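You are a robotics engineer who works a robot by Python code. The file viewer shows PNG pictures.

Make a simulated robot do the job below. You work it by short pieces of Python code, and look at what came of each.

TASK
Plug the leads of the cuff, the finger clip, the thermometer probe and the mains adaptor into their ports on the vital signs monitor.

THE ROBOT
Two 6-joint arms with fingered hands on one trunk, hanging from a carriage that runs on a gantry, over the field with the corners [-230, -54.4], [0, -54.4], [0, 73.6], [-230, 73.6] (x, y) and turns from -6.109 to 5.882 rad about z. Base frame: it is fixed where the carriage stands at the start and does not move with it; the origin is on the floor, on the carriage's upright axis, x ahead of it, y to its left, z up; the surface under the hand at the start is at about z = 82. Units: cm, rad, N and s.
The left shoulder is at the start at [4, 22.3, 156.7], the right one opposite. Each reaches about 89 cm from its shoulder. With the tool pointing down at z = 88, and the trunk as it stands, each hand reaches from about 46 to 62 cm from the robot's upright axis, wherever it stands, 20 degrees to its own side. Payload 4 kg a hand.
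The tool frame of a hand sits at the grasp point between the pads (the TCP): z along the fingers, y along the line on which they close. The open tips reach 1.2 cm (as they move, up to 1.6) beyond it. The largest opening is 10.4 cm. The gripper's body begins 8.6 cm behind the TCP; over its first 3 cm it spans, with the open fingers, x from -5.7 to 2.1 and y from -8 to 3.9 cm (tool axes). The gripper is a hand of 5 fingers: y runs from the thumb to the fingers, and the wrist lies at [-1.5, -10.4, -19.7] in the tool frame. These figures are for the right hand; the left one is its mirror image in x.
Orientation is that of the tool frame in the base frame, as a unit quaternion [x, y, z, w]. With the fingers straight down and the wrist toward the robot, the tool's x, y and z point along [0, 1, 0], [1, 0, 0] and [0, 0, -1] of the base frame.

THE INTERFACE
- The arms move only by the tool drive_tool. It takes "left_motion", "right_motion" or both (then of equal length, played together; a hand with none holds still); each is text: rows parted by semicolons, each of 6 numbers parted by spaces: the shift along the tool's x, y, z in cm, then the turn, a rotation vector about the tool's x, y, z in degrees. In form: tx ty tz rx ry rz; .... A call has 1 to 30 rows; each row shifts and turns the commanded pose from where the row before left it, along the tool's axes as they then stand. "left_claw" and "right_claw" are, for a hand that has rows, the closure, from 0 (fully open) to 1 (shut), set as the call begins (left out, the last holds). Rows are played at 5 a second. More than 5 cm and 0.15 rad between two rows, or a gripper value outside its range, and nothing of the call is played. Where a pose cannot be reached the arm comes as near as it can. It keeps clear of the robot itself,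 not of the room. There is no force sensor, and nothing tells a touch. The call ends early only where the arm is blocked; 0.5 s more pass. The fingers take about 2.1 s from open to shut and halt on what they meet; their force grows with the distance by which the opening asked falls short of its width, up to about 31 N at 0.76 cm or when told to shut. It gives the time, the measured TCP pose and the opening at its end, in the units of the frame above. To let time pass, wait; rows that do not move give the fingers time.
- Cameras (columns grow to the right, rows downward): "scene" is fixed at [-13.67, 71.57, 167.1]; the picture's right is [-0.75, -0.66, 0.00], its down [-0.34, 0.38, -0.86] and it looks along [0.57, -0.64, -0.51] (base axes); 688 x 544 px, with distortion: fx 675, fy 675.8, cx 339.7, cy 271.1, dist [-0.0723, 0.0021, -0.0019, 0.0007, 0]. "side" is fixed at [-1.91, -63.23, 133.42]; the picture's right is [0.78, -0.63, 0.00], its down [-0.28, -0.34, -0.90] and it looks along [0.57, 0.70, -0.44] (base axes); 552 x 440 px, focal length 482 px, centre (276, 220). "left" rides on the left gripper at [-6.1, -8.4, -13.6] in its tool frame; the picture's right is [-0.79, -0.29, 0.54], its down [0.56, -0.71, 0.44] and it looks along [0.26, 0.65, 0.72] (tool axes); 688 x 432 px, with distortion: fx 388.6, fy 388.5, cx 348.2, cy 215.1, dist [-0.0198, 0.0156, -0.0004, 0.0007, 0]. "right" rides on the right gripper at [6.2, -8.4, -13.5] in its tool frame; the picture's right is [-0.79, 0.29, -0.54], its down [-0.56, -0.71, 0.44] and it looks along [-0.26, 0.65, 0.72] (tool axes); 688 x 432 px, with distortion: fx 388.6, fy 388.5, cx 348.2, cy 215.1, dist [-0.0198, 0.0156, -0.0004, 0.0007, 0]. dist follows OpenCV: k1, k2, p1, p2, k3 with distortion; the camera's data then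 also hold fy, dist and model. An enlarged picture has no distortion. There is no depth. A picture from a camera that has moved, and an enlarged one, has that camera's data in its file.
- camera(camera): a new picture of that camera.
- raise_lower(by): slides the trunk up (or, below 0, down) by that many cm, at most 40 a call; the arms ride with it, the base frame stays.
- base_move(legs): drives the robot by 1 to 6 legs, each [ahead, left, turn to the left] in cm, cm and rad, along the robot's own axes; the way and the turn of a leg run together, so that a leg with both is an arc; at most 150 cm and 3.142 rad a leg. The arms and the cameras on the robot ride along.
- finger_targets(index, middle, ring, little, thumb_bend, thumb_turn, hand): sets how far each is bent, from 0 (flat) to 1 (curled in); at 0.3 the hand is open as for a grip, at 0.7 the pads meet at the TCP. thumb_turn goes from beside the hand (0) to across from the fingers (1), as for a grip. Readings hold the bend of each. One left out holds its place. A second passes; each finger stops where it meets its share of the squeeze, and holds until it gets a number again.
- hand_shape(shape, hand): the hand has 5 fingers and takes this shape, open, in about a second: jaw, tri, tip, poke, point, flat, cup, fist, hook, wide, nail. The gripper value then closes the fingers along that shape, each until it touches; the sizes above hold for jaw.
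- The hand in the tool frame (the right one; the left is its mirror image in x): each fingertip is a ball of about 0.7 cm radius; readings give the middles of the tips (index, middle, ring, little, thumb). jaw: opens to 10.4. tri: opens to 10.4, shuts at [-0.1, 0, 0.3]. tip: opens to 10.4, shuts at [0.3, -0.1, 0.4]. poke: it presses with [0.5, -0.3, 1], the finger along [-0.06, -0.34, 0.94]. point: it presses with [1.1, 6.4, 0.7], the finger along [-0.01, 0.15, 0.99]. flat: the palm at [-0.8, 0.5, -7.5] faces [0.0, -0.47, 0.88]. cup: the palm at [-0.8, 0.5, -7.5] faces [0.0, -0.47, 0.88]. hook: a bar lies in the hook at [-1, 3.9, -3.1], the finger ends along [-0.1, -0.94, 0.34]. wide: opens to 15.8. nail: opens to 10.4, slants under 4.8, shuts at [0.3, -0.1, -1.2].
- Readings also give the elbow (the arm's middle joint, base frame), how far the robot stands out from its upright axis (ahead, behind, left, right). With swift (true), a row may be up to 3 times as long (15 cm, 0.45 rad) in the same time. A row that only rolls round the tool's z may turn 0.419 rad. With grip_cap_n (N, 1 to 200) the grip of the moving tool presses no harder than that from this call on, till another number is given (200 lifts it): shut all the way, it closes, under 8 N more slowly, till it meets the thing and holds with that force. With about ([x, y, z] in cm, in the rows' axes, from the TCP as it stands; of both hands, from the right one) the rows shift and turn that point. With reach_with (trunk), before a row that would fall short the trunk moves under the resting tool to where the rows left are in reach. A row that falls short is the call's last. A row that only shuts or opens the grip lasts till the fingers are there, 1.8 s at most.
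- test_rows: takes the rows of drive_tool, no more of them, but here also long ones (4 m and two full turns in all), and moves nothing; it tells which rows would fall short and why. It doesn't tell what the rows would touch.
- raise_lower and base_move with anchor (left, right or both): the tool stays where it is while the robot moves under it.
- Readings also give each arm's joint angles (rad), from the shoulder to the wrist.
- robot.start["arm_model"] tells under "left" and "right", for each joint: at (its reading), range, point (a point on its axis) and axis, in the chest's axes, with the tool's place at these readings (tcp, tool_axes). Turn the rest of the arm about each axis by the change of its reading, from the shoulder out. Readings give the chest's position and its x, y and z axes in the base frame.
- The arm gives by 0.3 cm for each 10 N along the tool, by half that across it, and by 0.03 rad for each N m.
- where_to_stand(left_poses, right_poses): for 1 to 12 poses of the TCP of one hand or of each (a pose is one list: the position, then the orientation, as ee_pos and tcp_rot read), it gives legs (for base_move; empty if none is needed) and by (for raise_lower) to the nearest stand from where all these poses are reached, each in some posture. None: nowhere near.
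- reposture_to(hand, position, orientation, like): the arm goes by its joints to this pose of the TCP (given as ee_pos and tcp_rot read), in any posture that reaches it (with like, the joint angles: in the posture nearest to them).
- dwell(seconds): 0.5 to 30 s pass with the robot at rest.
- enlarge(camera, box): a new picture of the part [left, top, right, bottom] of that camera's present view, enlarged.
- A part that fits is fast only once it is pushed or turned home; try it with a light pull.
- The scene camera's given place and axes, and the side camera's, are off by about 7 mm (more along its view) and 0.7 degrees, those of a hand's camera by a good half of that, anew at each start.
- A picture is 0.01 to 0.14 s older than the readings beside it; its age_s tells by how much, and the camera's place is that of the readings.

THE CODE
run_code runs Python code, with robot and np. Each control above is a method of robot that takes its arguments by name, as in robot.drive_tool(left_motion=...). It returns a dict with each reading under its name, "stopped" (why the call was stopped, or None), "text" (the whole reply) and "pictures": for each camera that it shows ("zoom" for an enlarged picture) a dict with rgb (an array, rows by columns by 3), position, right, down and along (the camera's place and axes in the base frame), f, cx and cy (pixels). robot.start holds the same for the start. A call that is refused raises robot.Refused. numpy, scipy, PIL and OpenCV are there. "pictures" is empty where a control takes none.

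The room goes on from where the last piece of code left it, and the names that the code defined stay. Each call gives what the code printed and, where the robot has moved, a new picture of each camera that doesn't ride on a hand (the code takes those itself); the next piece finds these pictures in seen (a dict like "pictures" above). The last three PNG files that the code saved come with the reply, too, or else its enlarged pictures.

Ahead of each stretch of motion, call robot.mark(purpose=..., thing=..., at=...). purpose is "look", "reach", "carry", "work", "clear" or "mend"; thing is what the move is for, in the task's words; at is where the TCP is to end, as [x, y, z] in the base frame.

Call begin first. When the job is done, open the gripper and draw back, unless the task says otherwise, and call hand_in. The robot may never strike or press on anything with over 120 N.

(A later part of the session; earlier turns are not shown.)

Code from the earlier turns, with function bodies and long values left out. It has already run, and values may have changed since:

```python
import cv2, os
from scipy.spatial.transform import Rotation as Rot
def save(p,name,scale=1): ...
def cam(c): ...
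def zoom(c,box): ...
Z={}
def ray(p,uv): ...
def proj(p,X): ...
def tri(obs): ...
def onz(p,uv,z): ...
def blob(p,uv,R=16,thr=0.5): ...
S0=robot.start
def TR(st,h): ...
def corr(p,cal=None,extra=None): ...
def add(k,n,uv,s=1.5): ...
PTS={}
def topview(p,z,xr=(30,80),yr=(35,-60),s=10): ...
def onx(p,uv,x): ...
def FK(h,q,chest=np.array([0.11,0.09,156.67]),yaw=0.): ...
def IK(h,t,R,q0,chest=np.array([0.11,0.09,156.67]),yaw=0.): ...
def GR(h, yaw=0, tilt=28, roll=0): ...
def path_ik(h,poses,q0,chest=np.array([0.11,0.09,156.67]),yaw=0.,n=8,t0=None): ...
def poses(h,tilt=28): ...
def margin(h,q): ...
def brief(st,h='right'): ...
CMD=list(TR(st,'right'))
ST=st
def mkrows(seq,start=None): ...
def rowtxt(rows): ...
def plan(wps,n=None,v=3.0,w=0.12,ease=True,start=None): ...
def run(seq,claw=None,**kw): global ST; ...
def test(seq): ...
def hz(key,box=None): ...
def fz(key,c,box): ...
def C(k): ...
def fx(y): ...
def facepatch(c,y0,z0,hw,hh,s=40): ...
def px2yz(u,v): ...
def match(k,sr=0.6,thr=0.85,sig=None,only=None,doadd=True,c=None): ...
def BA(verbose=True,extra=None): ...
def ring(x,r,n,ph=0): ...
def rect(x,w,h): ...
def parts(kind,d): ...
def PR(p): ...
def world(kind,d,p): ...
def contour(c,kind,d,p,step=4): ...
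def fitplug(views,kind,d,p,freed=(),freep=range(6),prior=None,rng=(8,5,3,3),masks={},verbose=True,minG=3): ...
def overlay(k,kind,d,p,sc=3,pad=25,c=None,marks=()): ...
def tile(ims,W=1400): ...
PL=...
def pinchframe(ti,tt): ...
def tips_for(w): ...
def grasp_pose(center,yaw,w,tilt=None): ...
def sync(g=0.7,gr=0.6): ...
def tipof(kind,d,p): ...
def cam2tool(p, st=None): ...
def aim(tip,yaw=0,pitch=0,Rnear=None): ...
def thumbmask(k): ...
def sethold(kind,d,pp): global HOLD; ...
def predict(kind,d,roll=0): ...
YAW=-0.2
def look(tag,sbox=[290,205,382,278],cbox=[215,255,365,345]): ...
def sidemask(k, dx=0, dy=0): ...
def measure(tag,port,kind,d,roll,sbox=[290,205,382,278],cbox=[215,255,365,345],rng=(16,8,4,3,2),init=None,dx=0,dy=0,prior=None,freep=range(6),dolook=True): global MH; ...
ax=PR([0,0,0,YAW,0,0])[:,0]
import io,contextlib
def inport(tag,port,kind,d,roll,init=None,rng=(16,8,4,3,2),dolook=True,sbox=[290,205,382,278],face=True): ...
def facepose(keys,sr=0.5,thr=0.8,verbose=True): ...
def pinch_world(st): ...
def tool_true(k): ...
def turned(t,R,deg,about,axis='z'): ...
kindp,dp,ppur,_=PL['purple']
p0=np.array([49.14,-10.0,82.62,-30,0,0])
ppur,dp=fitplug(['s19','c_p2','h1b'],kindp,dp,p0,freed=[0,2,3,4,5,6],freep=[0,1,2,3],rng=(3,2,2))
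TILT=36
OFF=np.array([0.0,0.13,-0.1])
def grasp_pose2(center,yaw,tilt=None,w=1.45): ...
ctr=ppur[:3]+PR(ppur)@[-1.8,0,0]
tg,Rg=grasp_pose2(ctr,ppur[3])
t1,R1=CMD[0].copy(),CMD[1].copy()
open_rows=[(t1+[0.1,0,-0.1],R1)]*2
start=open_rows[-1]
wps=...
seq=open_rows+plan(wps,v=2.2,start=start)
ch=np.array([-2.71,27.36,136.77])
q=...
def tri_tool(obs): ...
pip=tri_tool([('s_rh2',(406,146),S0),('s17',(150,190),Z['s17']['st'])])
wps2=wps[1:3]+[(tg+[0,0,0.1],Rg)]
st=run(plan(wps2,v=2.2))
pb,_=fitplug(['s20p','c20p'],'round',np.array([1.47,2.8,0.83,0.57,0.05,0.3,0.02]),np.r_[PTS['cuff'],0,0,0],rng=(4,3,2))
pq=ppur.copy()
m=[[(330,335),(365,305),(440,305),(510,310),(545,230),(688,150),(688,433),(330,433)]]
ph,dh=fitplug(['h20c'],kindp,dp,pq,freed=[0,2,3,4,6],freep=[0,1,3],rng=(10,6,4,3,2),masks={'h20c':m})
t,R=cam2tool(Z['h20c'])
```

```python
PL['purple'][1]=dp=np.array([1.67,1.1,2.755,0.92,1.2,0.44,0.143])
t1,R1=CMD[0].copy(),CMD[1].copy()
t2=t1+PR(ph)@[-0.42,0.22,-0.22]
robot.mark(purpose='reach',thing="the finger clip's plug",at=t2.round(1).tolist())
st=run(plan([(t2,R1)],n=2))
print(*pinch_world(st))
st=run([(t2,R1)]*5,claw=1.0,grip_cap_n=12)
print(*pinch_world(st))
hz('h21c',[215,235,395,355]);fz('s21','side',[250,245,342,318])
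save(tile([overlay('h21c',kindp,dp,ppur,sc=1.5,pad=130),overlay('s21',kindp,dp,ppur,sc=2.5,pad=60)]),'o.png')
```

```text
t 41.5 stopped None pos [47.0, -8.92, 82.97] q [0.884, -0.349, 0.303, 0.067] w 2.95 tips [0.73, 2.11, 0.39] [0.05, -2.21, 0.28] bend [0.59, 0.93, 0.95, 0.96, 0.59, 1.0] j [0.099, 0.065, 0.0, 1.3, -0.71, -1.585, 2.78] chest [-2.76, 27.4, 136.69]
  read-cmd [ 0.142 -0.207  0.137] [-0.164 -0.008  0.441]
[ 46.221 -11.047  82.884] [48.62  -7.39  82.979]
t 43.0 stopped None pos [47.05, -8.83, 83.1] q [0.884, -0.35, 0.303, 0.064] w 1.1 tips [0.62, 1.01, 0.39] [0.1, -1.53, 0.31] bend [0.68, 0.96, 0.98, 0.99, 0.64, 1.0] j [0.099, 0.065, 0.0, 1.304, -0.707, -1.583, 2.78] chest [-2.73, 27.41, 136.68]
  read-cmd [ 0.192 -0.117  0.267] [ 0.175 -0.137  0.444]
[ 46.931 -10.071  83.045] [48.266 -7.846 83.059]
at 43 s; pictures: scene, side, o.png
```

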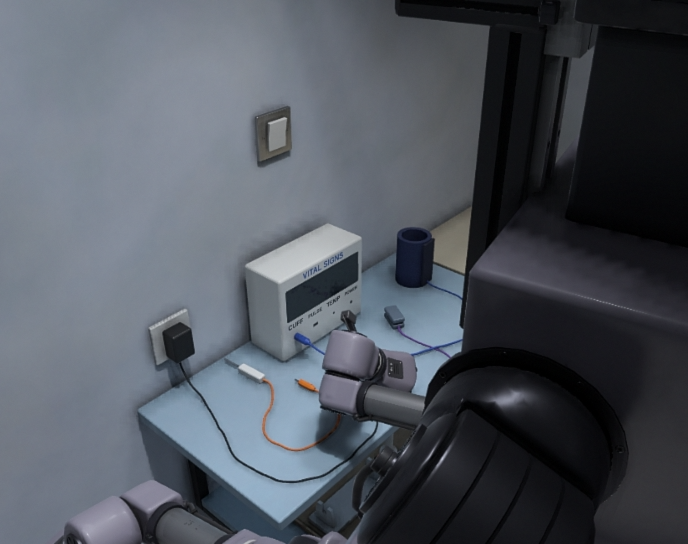

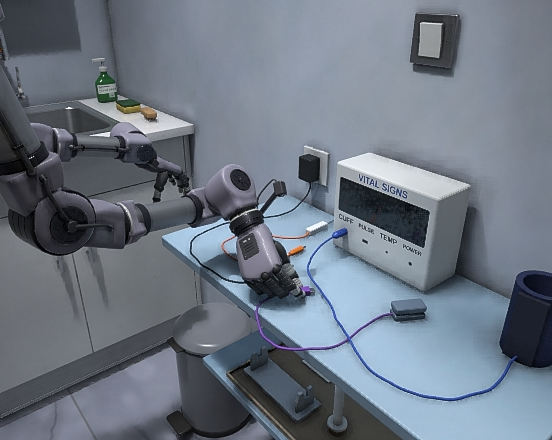

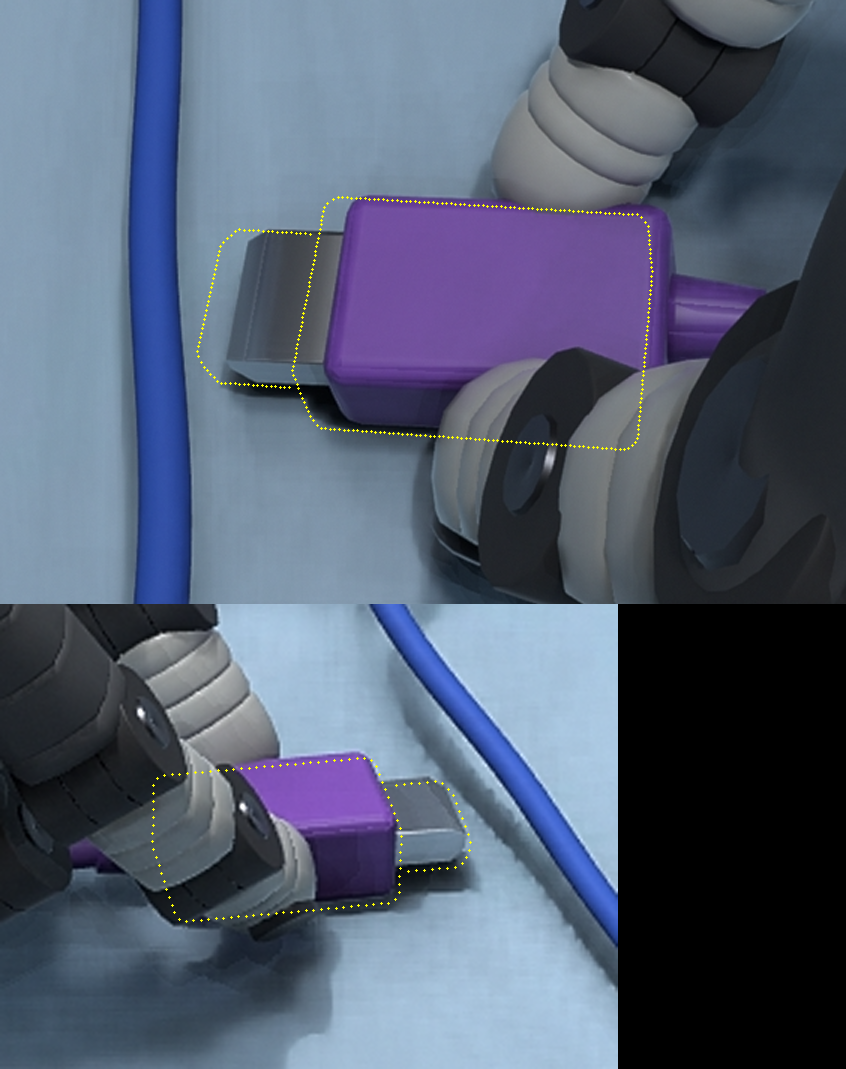

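```python
pq=ppur.copy();pq[:3]+=PR(ppur)@[-0.25,0,0]
m=[[(300,280),(340,245),(400,240),(450,240),(470,190),(688,150),(688,433),(290,433)]]
print(overlay('h21c',kindp,dp,ppur,sc=1.5,pad=130).shape)
ph,_=fitplug(['h21c'],kindp,dp,pq,freep=[0,1,3],rng=(10,6,4,3,2),masks={'h21c':thumbmask('h21c')})
t,R=cam2tool(Z['h21c'])
HOLD=(R.T@(tipof(kindp,dp,ph)-t),R.T@PR(ph)[:,0]);HOLDR=R.T@PR(ph);print(HOLD)
def aimf(tip,yaw=0,pitch=0,roll=0):
    R=PR([0,0,0,yaw,pitch,roll])@HOLDR.T;return np.array(tip)-R@HOLD[0],R
tip0=CMD[0]+CMD[1]@HOLD[0];print(tip0)
wps=[aimf(tip0+[-0.3,0.2,2.2],-29),aimf([53,-9.6,87.3],-18),aimf(PTS['pulse']+[-5,0,0.4],-5),aimf(PTS['pulse']+[-1.2,-0.1,0.15],YAW)]
seq=plan(wps,v=1.8,w=0.1);print(len(seq));test(seq)
robot.mark(purpose='carry',thing="the finger clip's plug",at=wps[-1][0].round(1).tolist())
st=run(seq)
SB=[305,210,397,283]
look('22',SB,[225,245,375,340])
save(tile([Z['h22a']['rgb'],Z['h22c']['rgb'],cv2.resize(Z['s22']['rgb'],None,fx=1.5,fy=1.5)]),'o.png')
```

```text
(604, 846, 3)
pose [ 48.934  -9.893  82.604 -29.264   0.      0.   ] dims [1.67  1.1   2.755 0.92  1.2   0.44  0.143] med res 0.56 [('h21c', 168)]
(array([ 2.22, -0.8 ,  2.13]), array([ 0.782, -0.209,  0.588]))
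[ 49.687 -10.119  82.477]
12
every row is in reach
right fingertips at the last pose, as now bent (base frame): [[61.2, -10.0, 87.3], [57.1, -8.0, 90.9], [55.3, -7.3, 90.8], [53.8, -6.7, 90.2], [61.3, -7.3, 87.3]]
t 45.9 stopped None pos [60.72, -8.87, 87.42] q [0.945, -0.116, 0.307, -0.014] w 0.95 tips [0.65, 1.12, 0.41] [0.2, -1.61, 0.49] bend [0.66, 1.0, 1.0, 1.0, 0.66, 1.0] j [0.286, 0.162, 0.0, 1.185, -0.616, -1.25, 2.33] chest [-2.78, 27.41, 136.68]
  read-cmd [-0.029 -0.002 -0.04 ] [0.057 0.334 0.145]
at 46 s; pictures: scene, side, o.png
```

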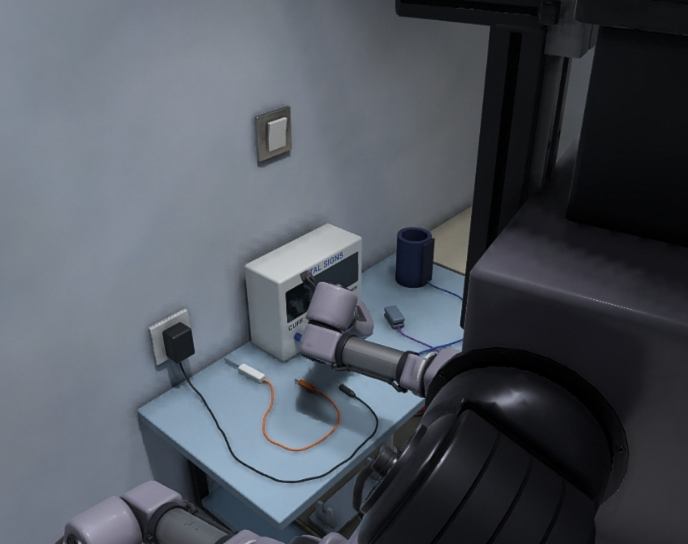

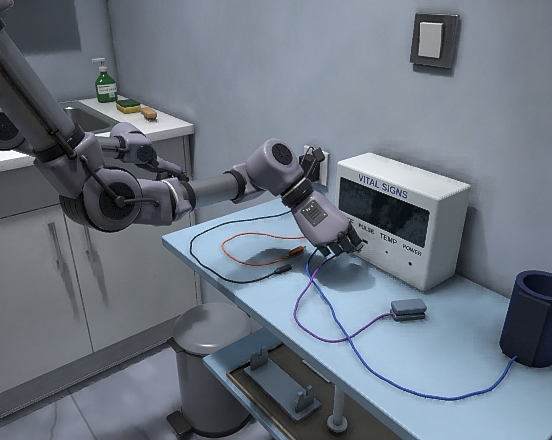

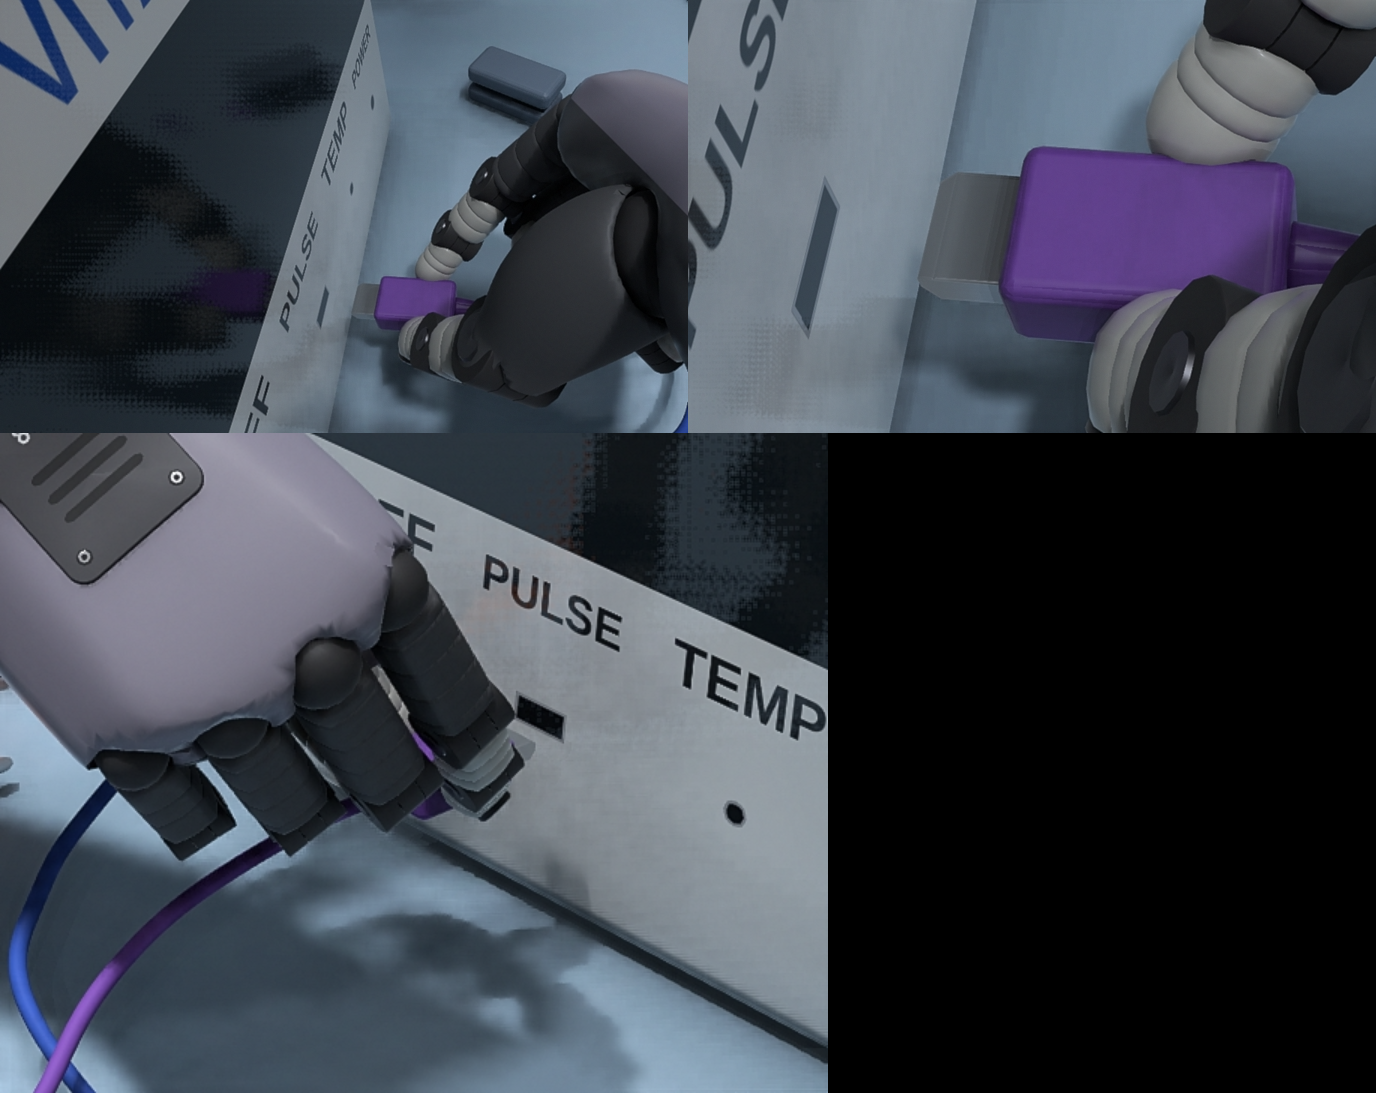

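```python
with contextlib.redirect_stdout(io.StringIO()) as f: ms=facepose(['h22a','h22b'])
print({k:len(v) for k,v in ms.items()},f.getvalue().strip().split('\n')[-1])
def predictf(kind,d,t=None,R=None):
    t=CMD[0] if t is None else t;R=CMD[1] if R is None else R
    Rp=R@HOLDR;L=d[4] if kind=='round' else d[3]
    return np.r_[t+R@HOLD[0]-Rp[:,0]*L,Rot.from_matrix(Rp).as_euler('ZYX',degrees=True)]
pq=predictf(kindp,dp,*tool_true('h22c'));print(pq)
save(tile([overlay('h22c',kindp,dp,pq,sc=2,pad=40,marks=[PTS['pulse']]),overlay('s22',kindp,dp,pq,sc=6,pad=20,marks=[PTS['pulse']])]),'o.png')
```

```text
{'h22a': 9, 'h22b': 3} pose corr [-0.136 -0.055  0.03 ] [0.02  0.032 0.082] rms 0.33 max 0.63
[62.964 -8.684 87.088 -0.149  0.396 -0.02 ]
at 46 s; pictures: o.png
```

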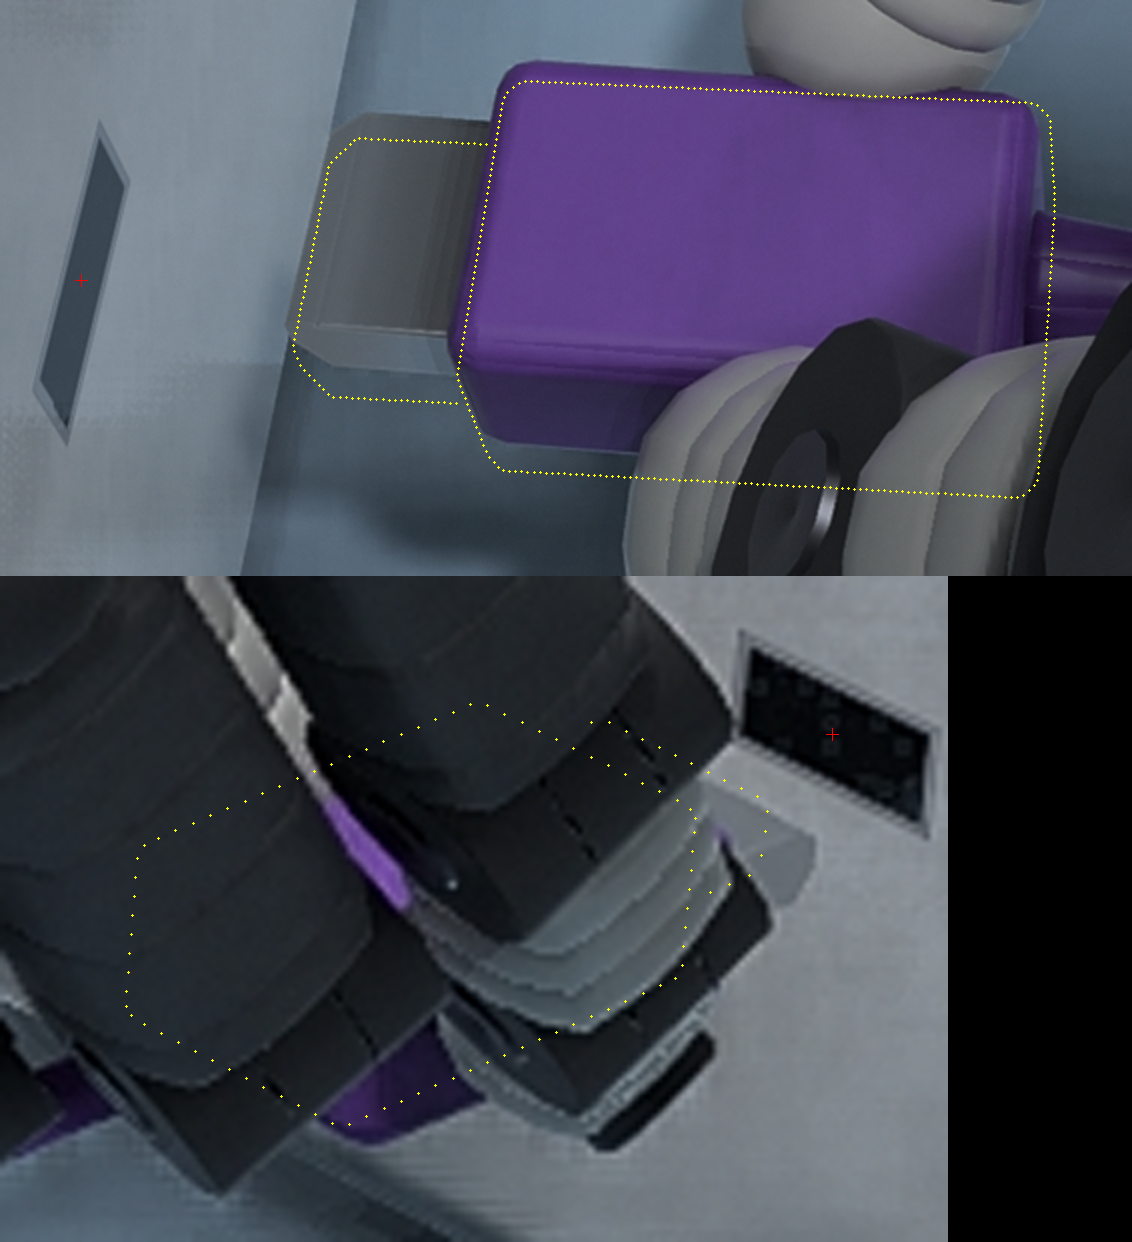

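```python
def ov_origin(k,kind,d,p,pad,marks=()):
    c=C(k);al=np.concatenate([proj(c,v) for v in world(kind,d,p)]+[np.atleast_2d(proj(c,m)) for m in marks]);return np.maximum(al.min(0)-pad,0).astype(int)
def allow_boxes(boxes,W=700,H=560):
    # masks that leave only these boxes (sorted left to right, not overlapping in x)
    m=[];x=-50
    R=lambda a,b,c,d:[(a,b),(c,b),(c,d),(a,d)]
    for a,b,c,e in sorted(boxes):
        m+=[R(x,-50,a,H),R(a,-50,c,b),R(a,e,c,H)];x=c
    return m+[R(x,-50,W,H)]
o=ov_origin('s22',kindp,dp,pq,20,[PTS['pulse']]);print(o)
def ob(x0,y0,x1,y1,top=576,sc=6): return (o[0]+x0/sc,o[1]+(y0-top)/sc,o[0]+x1/sc,o[1]+(y1-top)/sc)
B22=[ob(330,1085,480,1170),ob(722,780,850,915)]
MH={'h22c':thumbmask('h22c'),'s22':allow_boxes(B22)}
p1=pq.copy();p1[:3]+=[0.03,-0.18,-0.2];p1[3]-=2
pp,_=fitplug(['h22c','s22'],kindp,dp,p1,rng=(8,5,4,3,2),masks=MH)
print('tip-port',tipof(kindp,dp,pp)-PTS['pulse'])
t,R=tool_true('h22c')
for i in (0,4): print('tip in plug frame',PR(pp).T@(t+R@np.array(ST['right_fingertips'][i])-pp[:3]))
save(tile([overlay('h22c',kindp,dp,pp,sc=2,pad=40,marks=[PTS['pulse']]),overlay('s22',kindp,dp,pp,sc=6,pad=20,marks=[PTS['pulse']])]),'o.png')
```

```text
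[221 163]
pose [63.046 -8.883 86.945 -1.913  0.251 -2.892] dims [1.67  1.1   2.755 0.92  1.2   0.44  0.143] med res 0.37 [('h22c', 198), ('s22', 15)]
tip-port [-1.138 -0.316 -0.018]
tip in plug frame [-1.763 -1.311  0.371]
tip in plug frame [-1.582  1.45   0.449]
at 46 s; pictures: o.png
```

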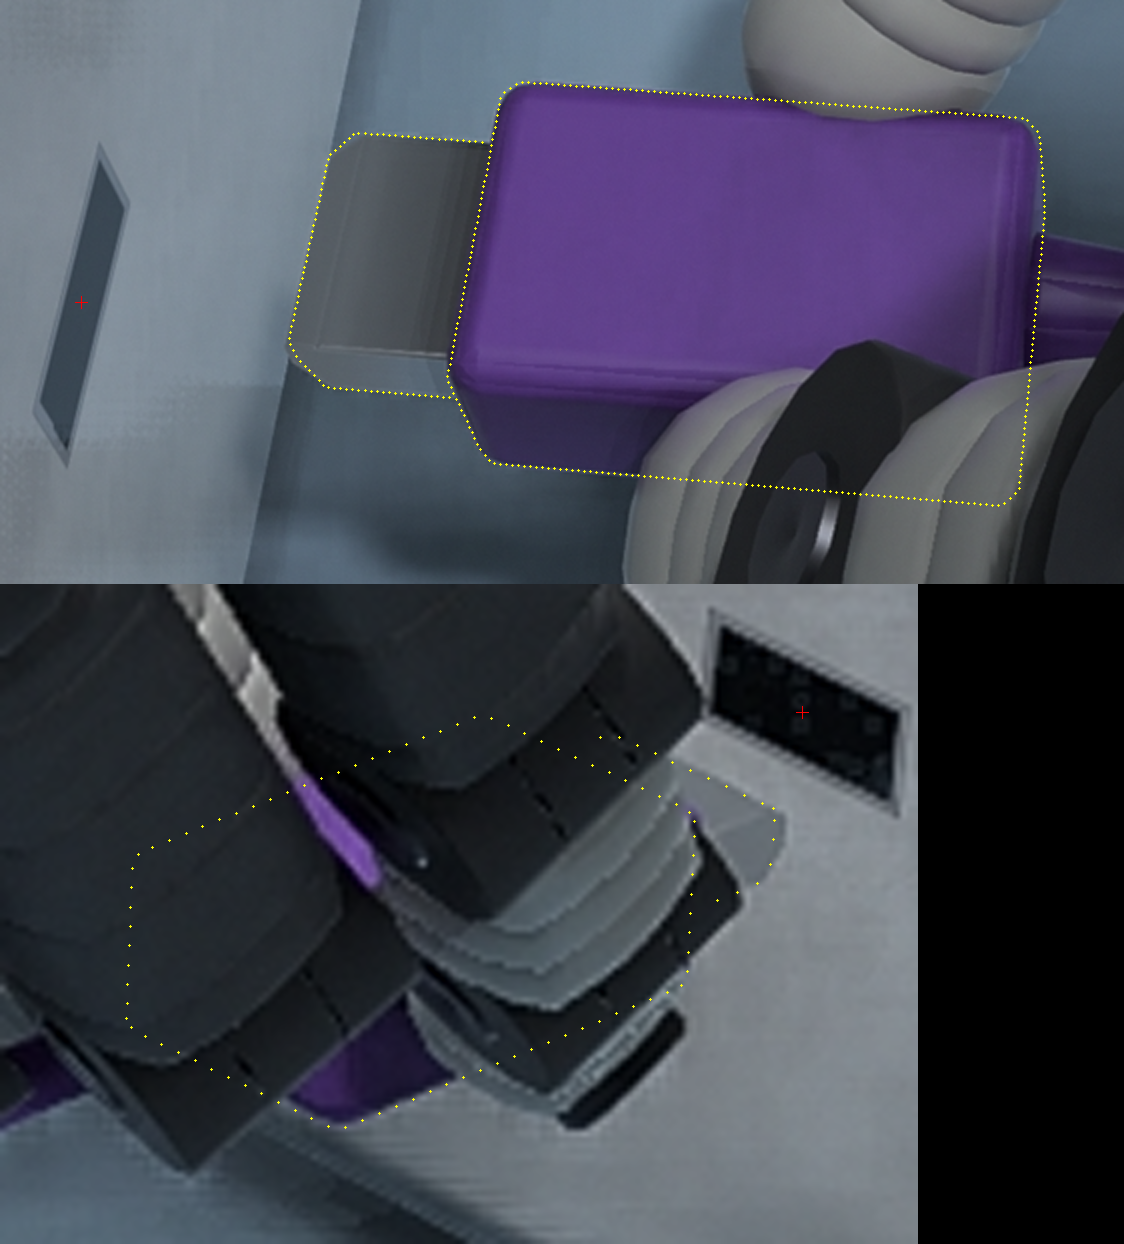

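```python
def setholdf(kind,d,pp):
    global HOLD,HOLDR
    HOLD=(CMD[1].T@(tipof(kind,d,pp)-CMD[0]),CMD[1].T@PR(pp)[:,0]);HOLDR=CMD[1].T@PR(pp)
pp2=pp.copy();pp2[2]-=0.02
setholdf(kindp,dp,pp2)
t22,R22=tool_true('h22c');INH=(R22.T@(pp[:3]-t22),R22.T@PR(pp))
def from_inhand(k):
    t,R=tool_true(k);return np.r_[t+R@INH[0],Rot.from_matrix(R@INH[1]).as_euler('ZYX',degrees=True)]
w=aimf(PTS['pulse']+[-0.22,0,0],YAW)
robot.mark(purpose='carry',thing="the finger clip's plug",at=w[0].round(1).tolist())
st=run(plan([w],n=3)+[w])
look('23',SB,[225,245,375,340])
with contextlib.redirect_stdout(io.StringIO()) as f: ms=facepose(['h23a','h23b'])
print({k:len(v) for k,v in ms.items()},f.getvalue().strip().split('\n')[-1])
pq=from_inhand('h23c');print(pq,tipof(kindp,dp,pq)-PTS['pulse'])
sh=proj(C('s23'),pq[:3])-proj(C('s22'),pp[:3])
MH={'h23c':thumbmask('h23c'),'s23':allow_boxes([(B22[0][0]+sh[0],B22[0][1]+sh[1],B22[0][2]+sh[0],B22[0][3]+sh[1]),(B22[1][0]+sh[0],B22[1][1]+sh[1],B22[1][2]+sh[0],B22[1][3]+sh[1])])}
p23,_=fitplug(['h23c','s23'],kindp,dp,pq,rng=(5,4,3,2),masks=MH)
print('tip-port',tipof(kindp,dp,p23)-PTS['pulse'])
save(tile([overlay('h23c',kindp,dp,p23,sc=2,pad=40,marks=[PTS['pulse']]),overlay('s23',kindp,dp,p23,sc=6,pad=20,marks=[PTS['pulse']])]),'o.png')
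```

```text
t 46.9 stopped None pos [61.55, -8.64, 87.28] q [0.944, -0.108, 0.308, -0.042] w 0.91 tips [0.65, 1.12, 0.41] [0.08, -1.6, 0.37] bend [0.66, 1.0, 1.0, 1.0, 0.66, 1.0] j [0.295, 0.18, 0.0, 1.192, -0.545, -1.222, 2.293] chest [-2.79, 27.41, 136.68]
  read-cmd [-0.115  0.035 -0.2  ] [-0.1    0.098  0.286]
{'h23a': 8, 'h23b': 3} pose corr [-0.049  0.07   0.014] [-0.01   0.027  0.035] rms 0.38 max 0.78
[63.885 -8.587 86.964  0.024 -0.155 -0.049] [-0.299  0.012  0.009]
pose [63.862 -8.554 86.918  1.033  0.439 -0.081] dims [1.67  1.1   2.755 0.92  1.2   0.44  0.143] med res 0.32 [('h23c', 203), ('s23', 10)]
tip-port [-0.323  0.061 -0.047]
at 47 s; pictures: scene, side, o.png
```

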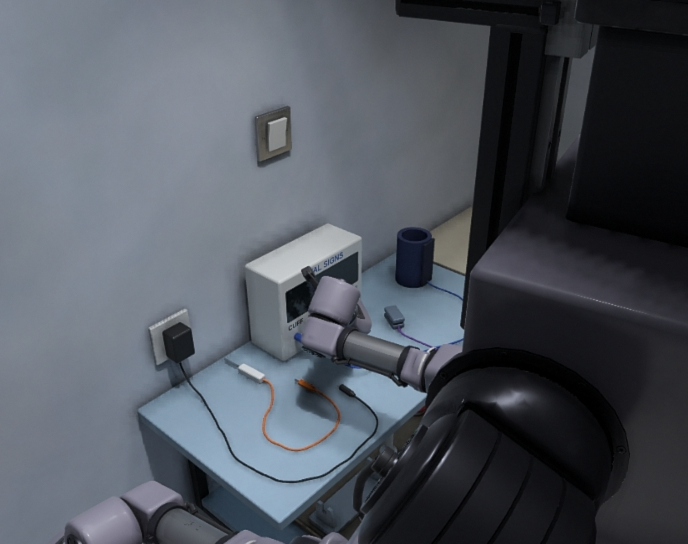

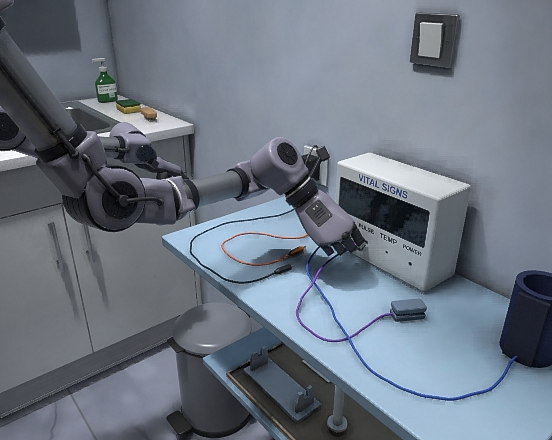

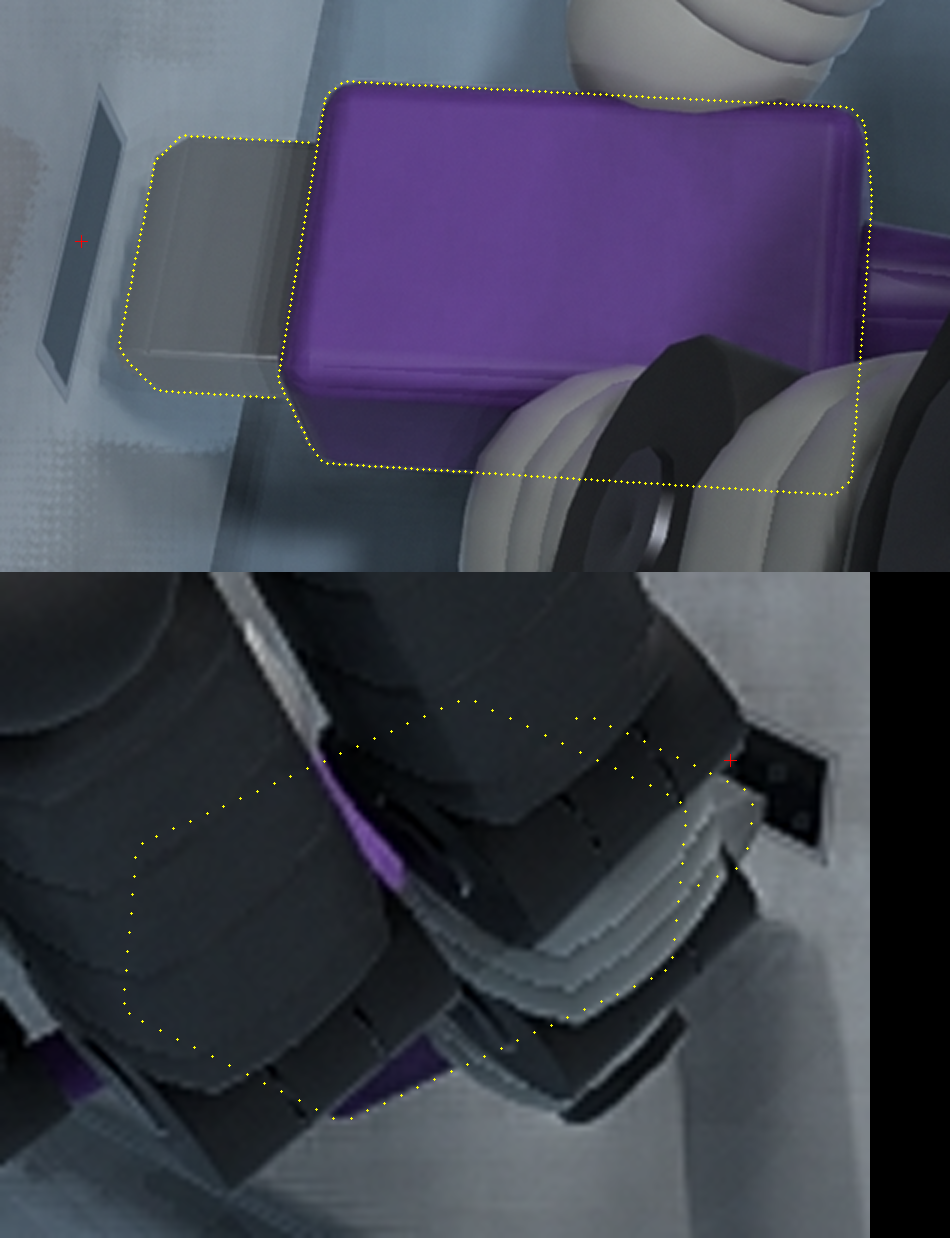

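```python
p2=p23.copy();p2[:3]+=[0.005,-0.012,-0.025]
setholdf(kindp,dp,p2)
seq=[aimf(PTS['pulse']+ax*s,YAW) for s in(-0.15,0.05,0.25,0.45,0.55,0.55)]
robot.mark(purpose='work',thing="the finger clip's plug",at=aimf(PTS['pulse']+ax*0.92,YAW)[0].round(1).tolist())
st=run(seq)
def inport2(tag,port,kind,d,init=None,rng=(8,5,4,3,2),dolook=True,sbox=None,cbox=[225,245,375,340],freep=range(6)):
    if dolook: look(tag,sbox or SB,cbox)
    with contextlib.redirect_stdout(io.StringIO()) as f: ms=facepose(['h'+tag+'a','h'+tag+'b'],thr=0.75)
    print({k:len(v) for k,v in ms.items()},f.getvalue().strip().split('\n')[-1])
    k='h'+tag+'c';c=C(k);u1=proj(c,PTS[port]+[-0.1,1,0.3]);u2=proj(c,PTS[port]+[-0.1,-1,0.3]);e=(u1-u2)/np.linalg.norm(u1-u2)
    pq=from_inhand(k) if init is None else init
    print('from hand',pq,'gap %.2f'%(PTS[port][0]-pq[0]),'hand lag',CMD[0]-tool_true(k)[0])
    def prior(p,dd):
        a=PR(p)[:,0];X=p[:3]+a*(PTS[port][0]-p[0])/a[0];return np.r_[(X-PTS[port])[1:]/0.02,p[4]/1.0]
    a,b=u2-e*400+[6,0],u1+e*400+[6,0]
    m=thumbmask(k)+[[tuple(a),tuple(b),(-500,b[1]),(-500,a[1])]]
    pp,_=fitplug([k],kind,d,pq,rng=rng,masks={k:m},prior=prior,freep=freep)
    print('gap body-face %.3f'%(PTS[port][0]-pp[0]))
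    with contextlib.redirect_stdout(io.StringIO()): sm=match('s'+tag,doadd=False,sr=0.8)
    print('monitor shift px',np.mean([uv-proj(C('s'+tag),PTS[n]) for n,uv in sm.items()],0) if sm else None)
    save(tile([overlay(k,kind,d,pp,sc=2,pad=60,marks=[PTS[port]]),overlay('s'+tag,kind,d,pp,sc=4,pad=30,marks=[PTS[port]])]),'o.png')
    return pp
p24=inport2('24','pulse',kindp,dp)
```

```text
t 48.4 stopped None pos [62.25, -8.72, 87.27] q [0.942, -0.118, 0.312, -0.037] w 1.1 tips [0.65, 1.12, 0.41] [0.07, -1.52, 0.32] bend [0.67, 1.0, 1.0, 1.0, 0.65, 1.0] j [0.326, 0.173, 0.0, 1.14, -0.565, -1.21, 2.33] chest [-2.81, 27.33, 136.76]
  read-cmd [-0.276 -0.061 -0.258] [-0.411  0.149  0.215]
{'h24a': 7, 'h24b': 2} pose corr [-0.072  0.001 -0.092] [-0.001  0.021  0.055] rms 0.3 max 0.62
from hand [64.61  -8.648 86.877 -1.332 -0.737 -0.086] gap 0.49 hand lag [0.239 0.011 0.183]
pose [64.594 -8.58  86.894  2.141 -2.766 -0.189] dims [1.67  1.1   2.755 0.92  1.2   0.44  0.143] med res 0.32 [('h24c', 126)]
gap body-face 0.510
monitor shift px [0.134 0.068]
at 48 s; pictures: scene, side, o.png
```

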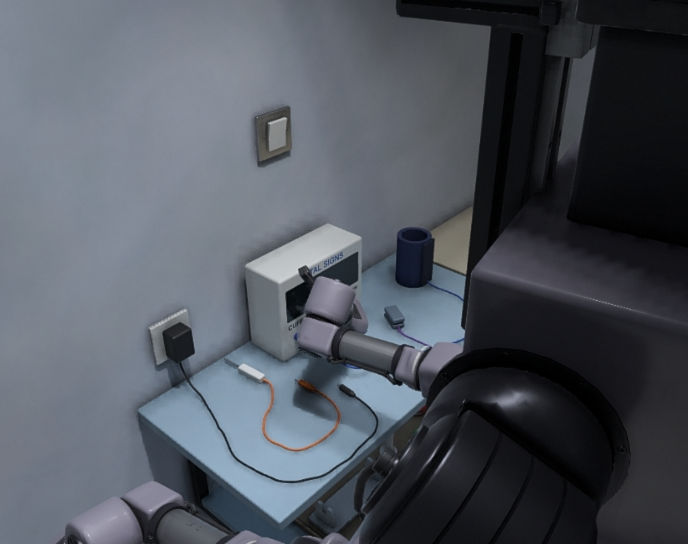

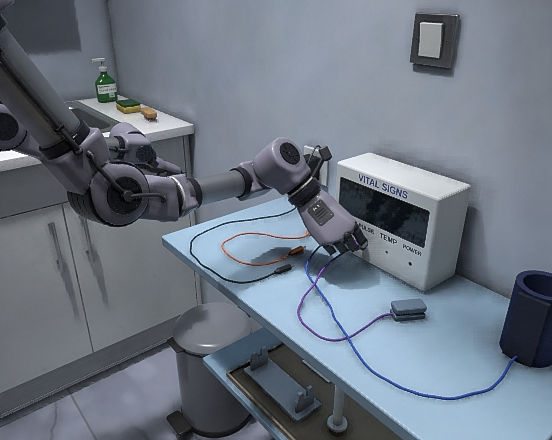

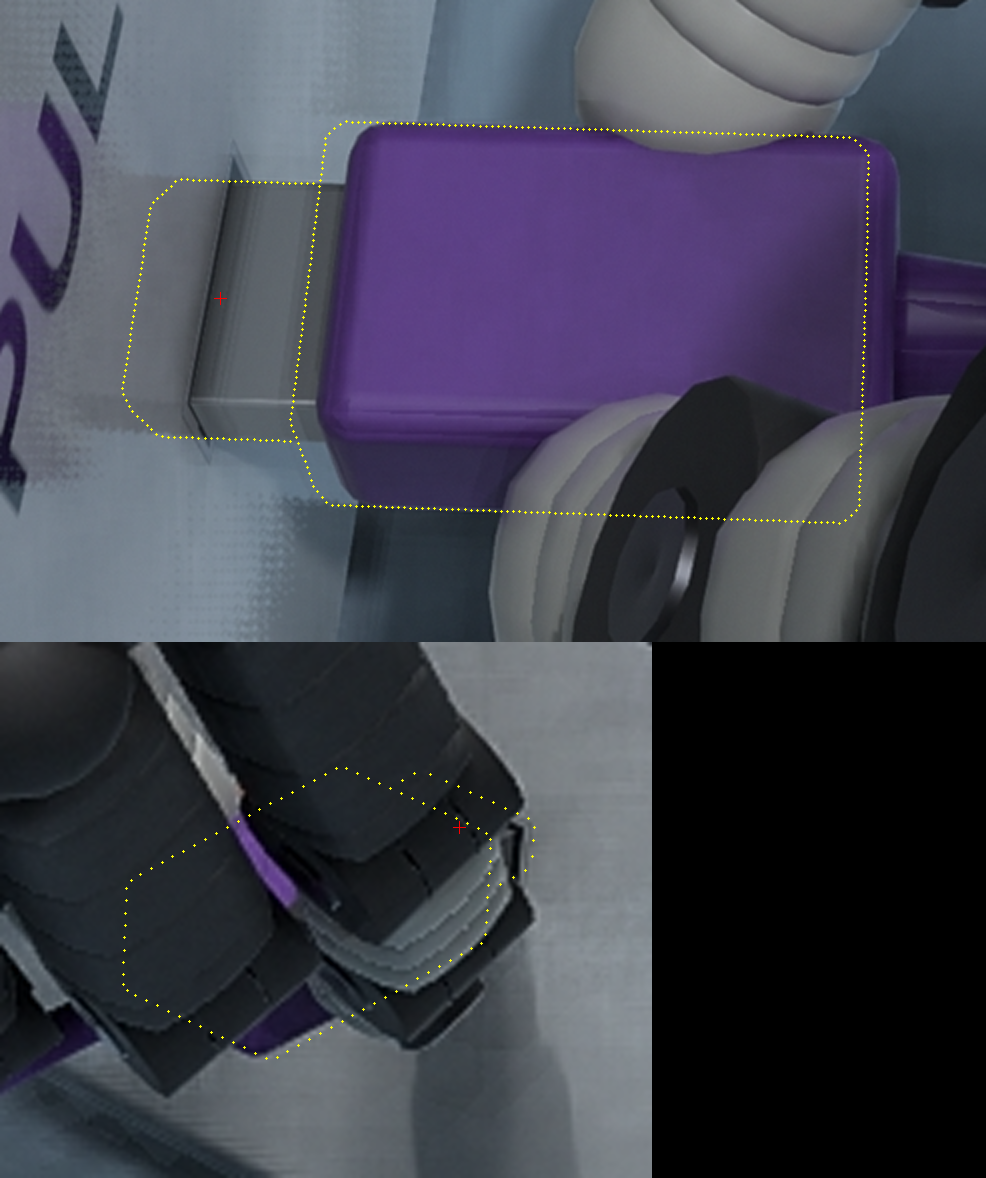

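```python
pq=p24.copy();pq[0]-=0.15;pq[4]=0
p24=inport2('24','pulse',kindp,dp,init=pq,dolook=False)
t,R=tool_true('h24c')
for i in (0,4): print('tip in plug frame',PR(p24).T@(t+R@np.array(ST['right_fingertips'][i])-p24[:3]))
```

```text
{'h24a': 7, 'h24b': 2} pose corr [-0.072  0.001 -0.092] [-0.001  0.021  0.055] rms 0.3 max 0.62
from hand [64.444 -8.58  86.894  2.141  0.    -0.189] gap 0.66 hand lag [0.239 0.011 0.183]
pose [64.456 -8.595 86.866  1.673 -1.826  0.309] dims [1.67  1.1   2.755 0.92  1.2   0.44  0.143] med res 0.44 [('h24c', 161)]
gap body-face 0.648
monitor shift px [0.134 0.068]
tip in plug frame [-1.669 -1.272  0.422]
tip in plug frame [-1.563  1.428  0.528]
at 48 s; pictures: o.png
```

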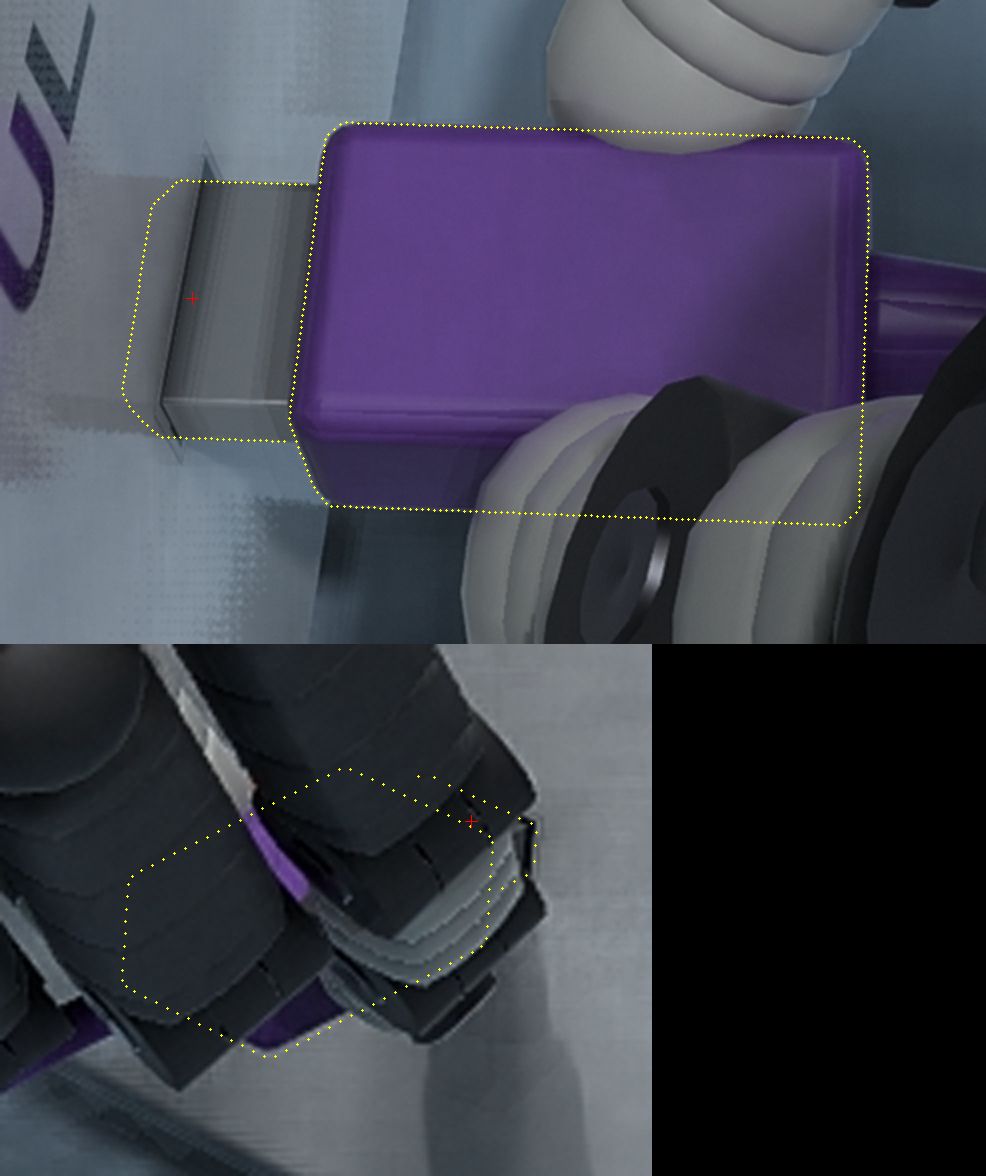

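```python
def push(dx,dy=0,dz=0,dyaw=0,n=4,hold=2,ramp=None,**kw):
    t1,R1=CMD[0].copy(),CMD[1].copy();pc=t1+R1@np.array([0.35,-0.25,0.37]);seq=[]
    for i in range(1,n+1):
        f=min(1,i/(ramp or n));t,R=turned(t1,R1,dyaw*f,pc);seq.append((t+ax*dx*i/n+[0,dy*f,dz*f],R))
    return run(seq+[seq[-1]]*hold,**kw)
st=push(0.6,0.06,0.2,-4.5,n=4,ramp=3)
pq=p24.copy();pq[0]+=0.2;pq[4]=0
p25=inport2('25','pulse',kindp,dp,init=pq,rng=(25,14,8,4,3,2))
t,R=tool_true('h25c')
for i in (0,4): print('tip in plug frame',PR(p25).T@(t+R@np.array(ST['right_fingertips'][i])-p25[:3]))
```

```text
t 49.9 stopped None pos [62.42, -8.48, 87.52] q [0.937, -0.157, 0.309, -0.026] w 1.17 tips [0.65, 1.12, 0.41] [0.07, -1.52, 0.32] bend [0.67, 1.0, 1.0, 1.0, 0.65, 1.0] j [0.377, 0.157, 0.0, 1.077, -0.595, -1.258, 2.393] chest [-2.76, 27.39, 136.82]
  read-cmd [-0.696  0.078 -0.208] [-0.11   0.629  0.054]
{'h25a': 6, 'h25b': 2} pose corr [-0.153 -0.057 -0.088] [-0.044  0.009  0.08 ] rms 0.38 max 0.83
from hand [64.656 -8.595 86.866  1.673  0.     0.309] gap 0.45 hand lag [0.494 0.002 0.217]
pose [64.686 -8.599 86.899  0.472  0.282  0.281] dims [1.67  1.1   2.755 0.92  1.2   0.44  0.143] med res 0.39 [('h25c', 145)]
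gap body-face 0.419
monitor shift px [0.137 0.06 ]
tip in plug frame [-1.652 -1.23   0.487]
tip in plug frame [-1.392  1.459  0.601]
at 50 s; pictures: scene, side, o.png
```

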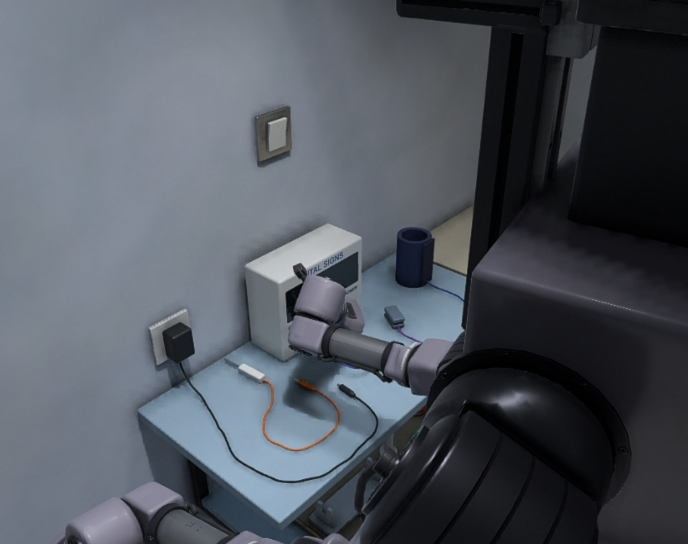

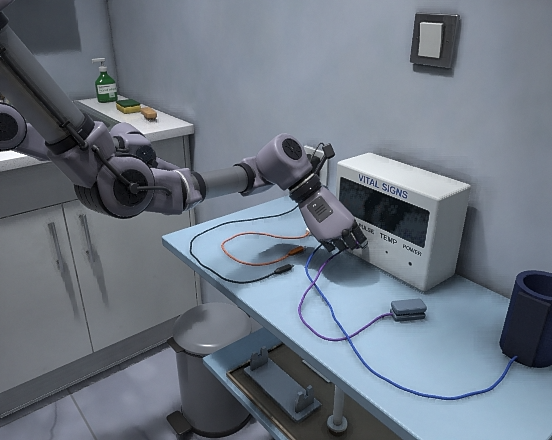

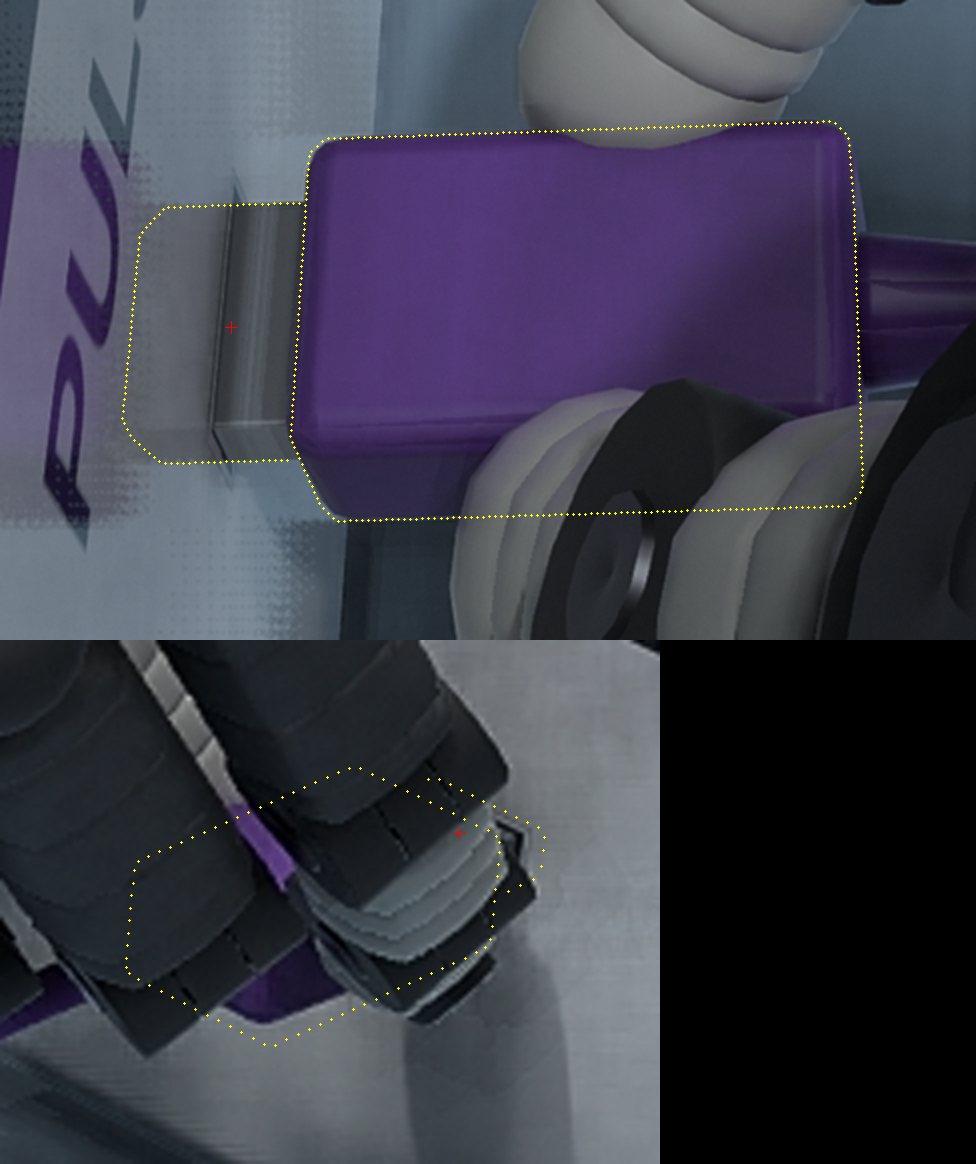

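```python
st=push(0.45,0.0,-0.25,0,n=4,ramp=2)
pq=p25.copy();pq[0]+=0.3;pq[4]=0
p26=inport2('26','pulse',kindp,dp,init=pq,rng=(25,14,8,4,3,2))
t,R=tool_true('h26c')
for i in (0,4): print('tip in plug frame',PR(p26).T@(t+R@np.array(ST['right_fingertips'][i])-p26[:3]))
```

```text
t 51.2 stopped None pos [63.06, -8.47, 87.28] q [0.938, -0.156, 0.309, -0.027] w 1.26 tips [0.54, 0.99, 0.45] [0.07, -1.52, 0.32] bend [0.68, 1.0, 1.0, 1.0, 0.64, 1.0] j [0.394, 0.157, 0.0, 1.045, -0.597, -1.243, 2.4] chest [-2.79, 27.4, 136.82]
  read-cmd [-0.506  0.09  -0.198] [-0.042  0.644  0.216]
{'h26a': 6, 'h26b': 2} pose corr [-0.115 -0.062  0.005] [ 0.003 -0.009  0.036] rms 0.35 max 0.7
from hand [64.986 -8.599 86.899  0.472  0.     0.281] gap 0.12 hand lag [0.51  0.04  0.124]
pose [65.108 -8.588 86.954 -0.709 -0.232 -2.071] dims [1.67  1.1   2.755 0.92  1.2   0.44  0.143] med res 0.32 [('h26c', 87)]
gap body-face -0.004
monitor shift px [0.134 0.047]
tip in plug frame [-1.635 -1.167  0.165]
tip in plug frame [-1.407  1.363  0.459]
at 51 s; pictures: scene, side, o.png
```

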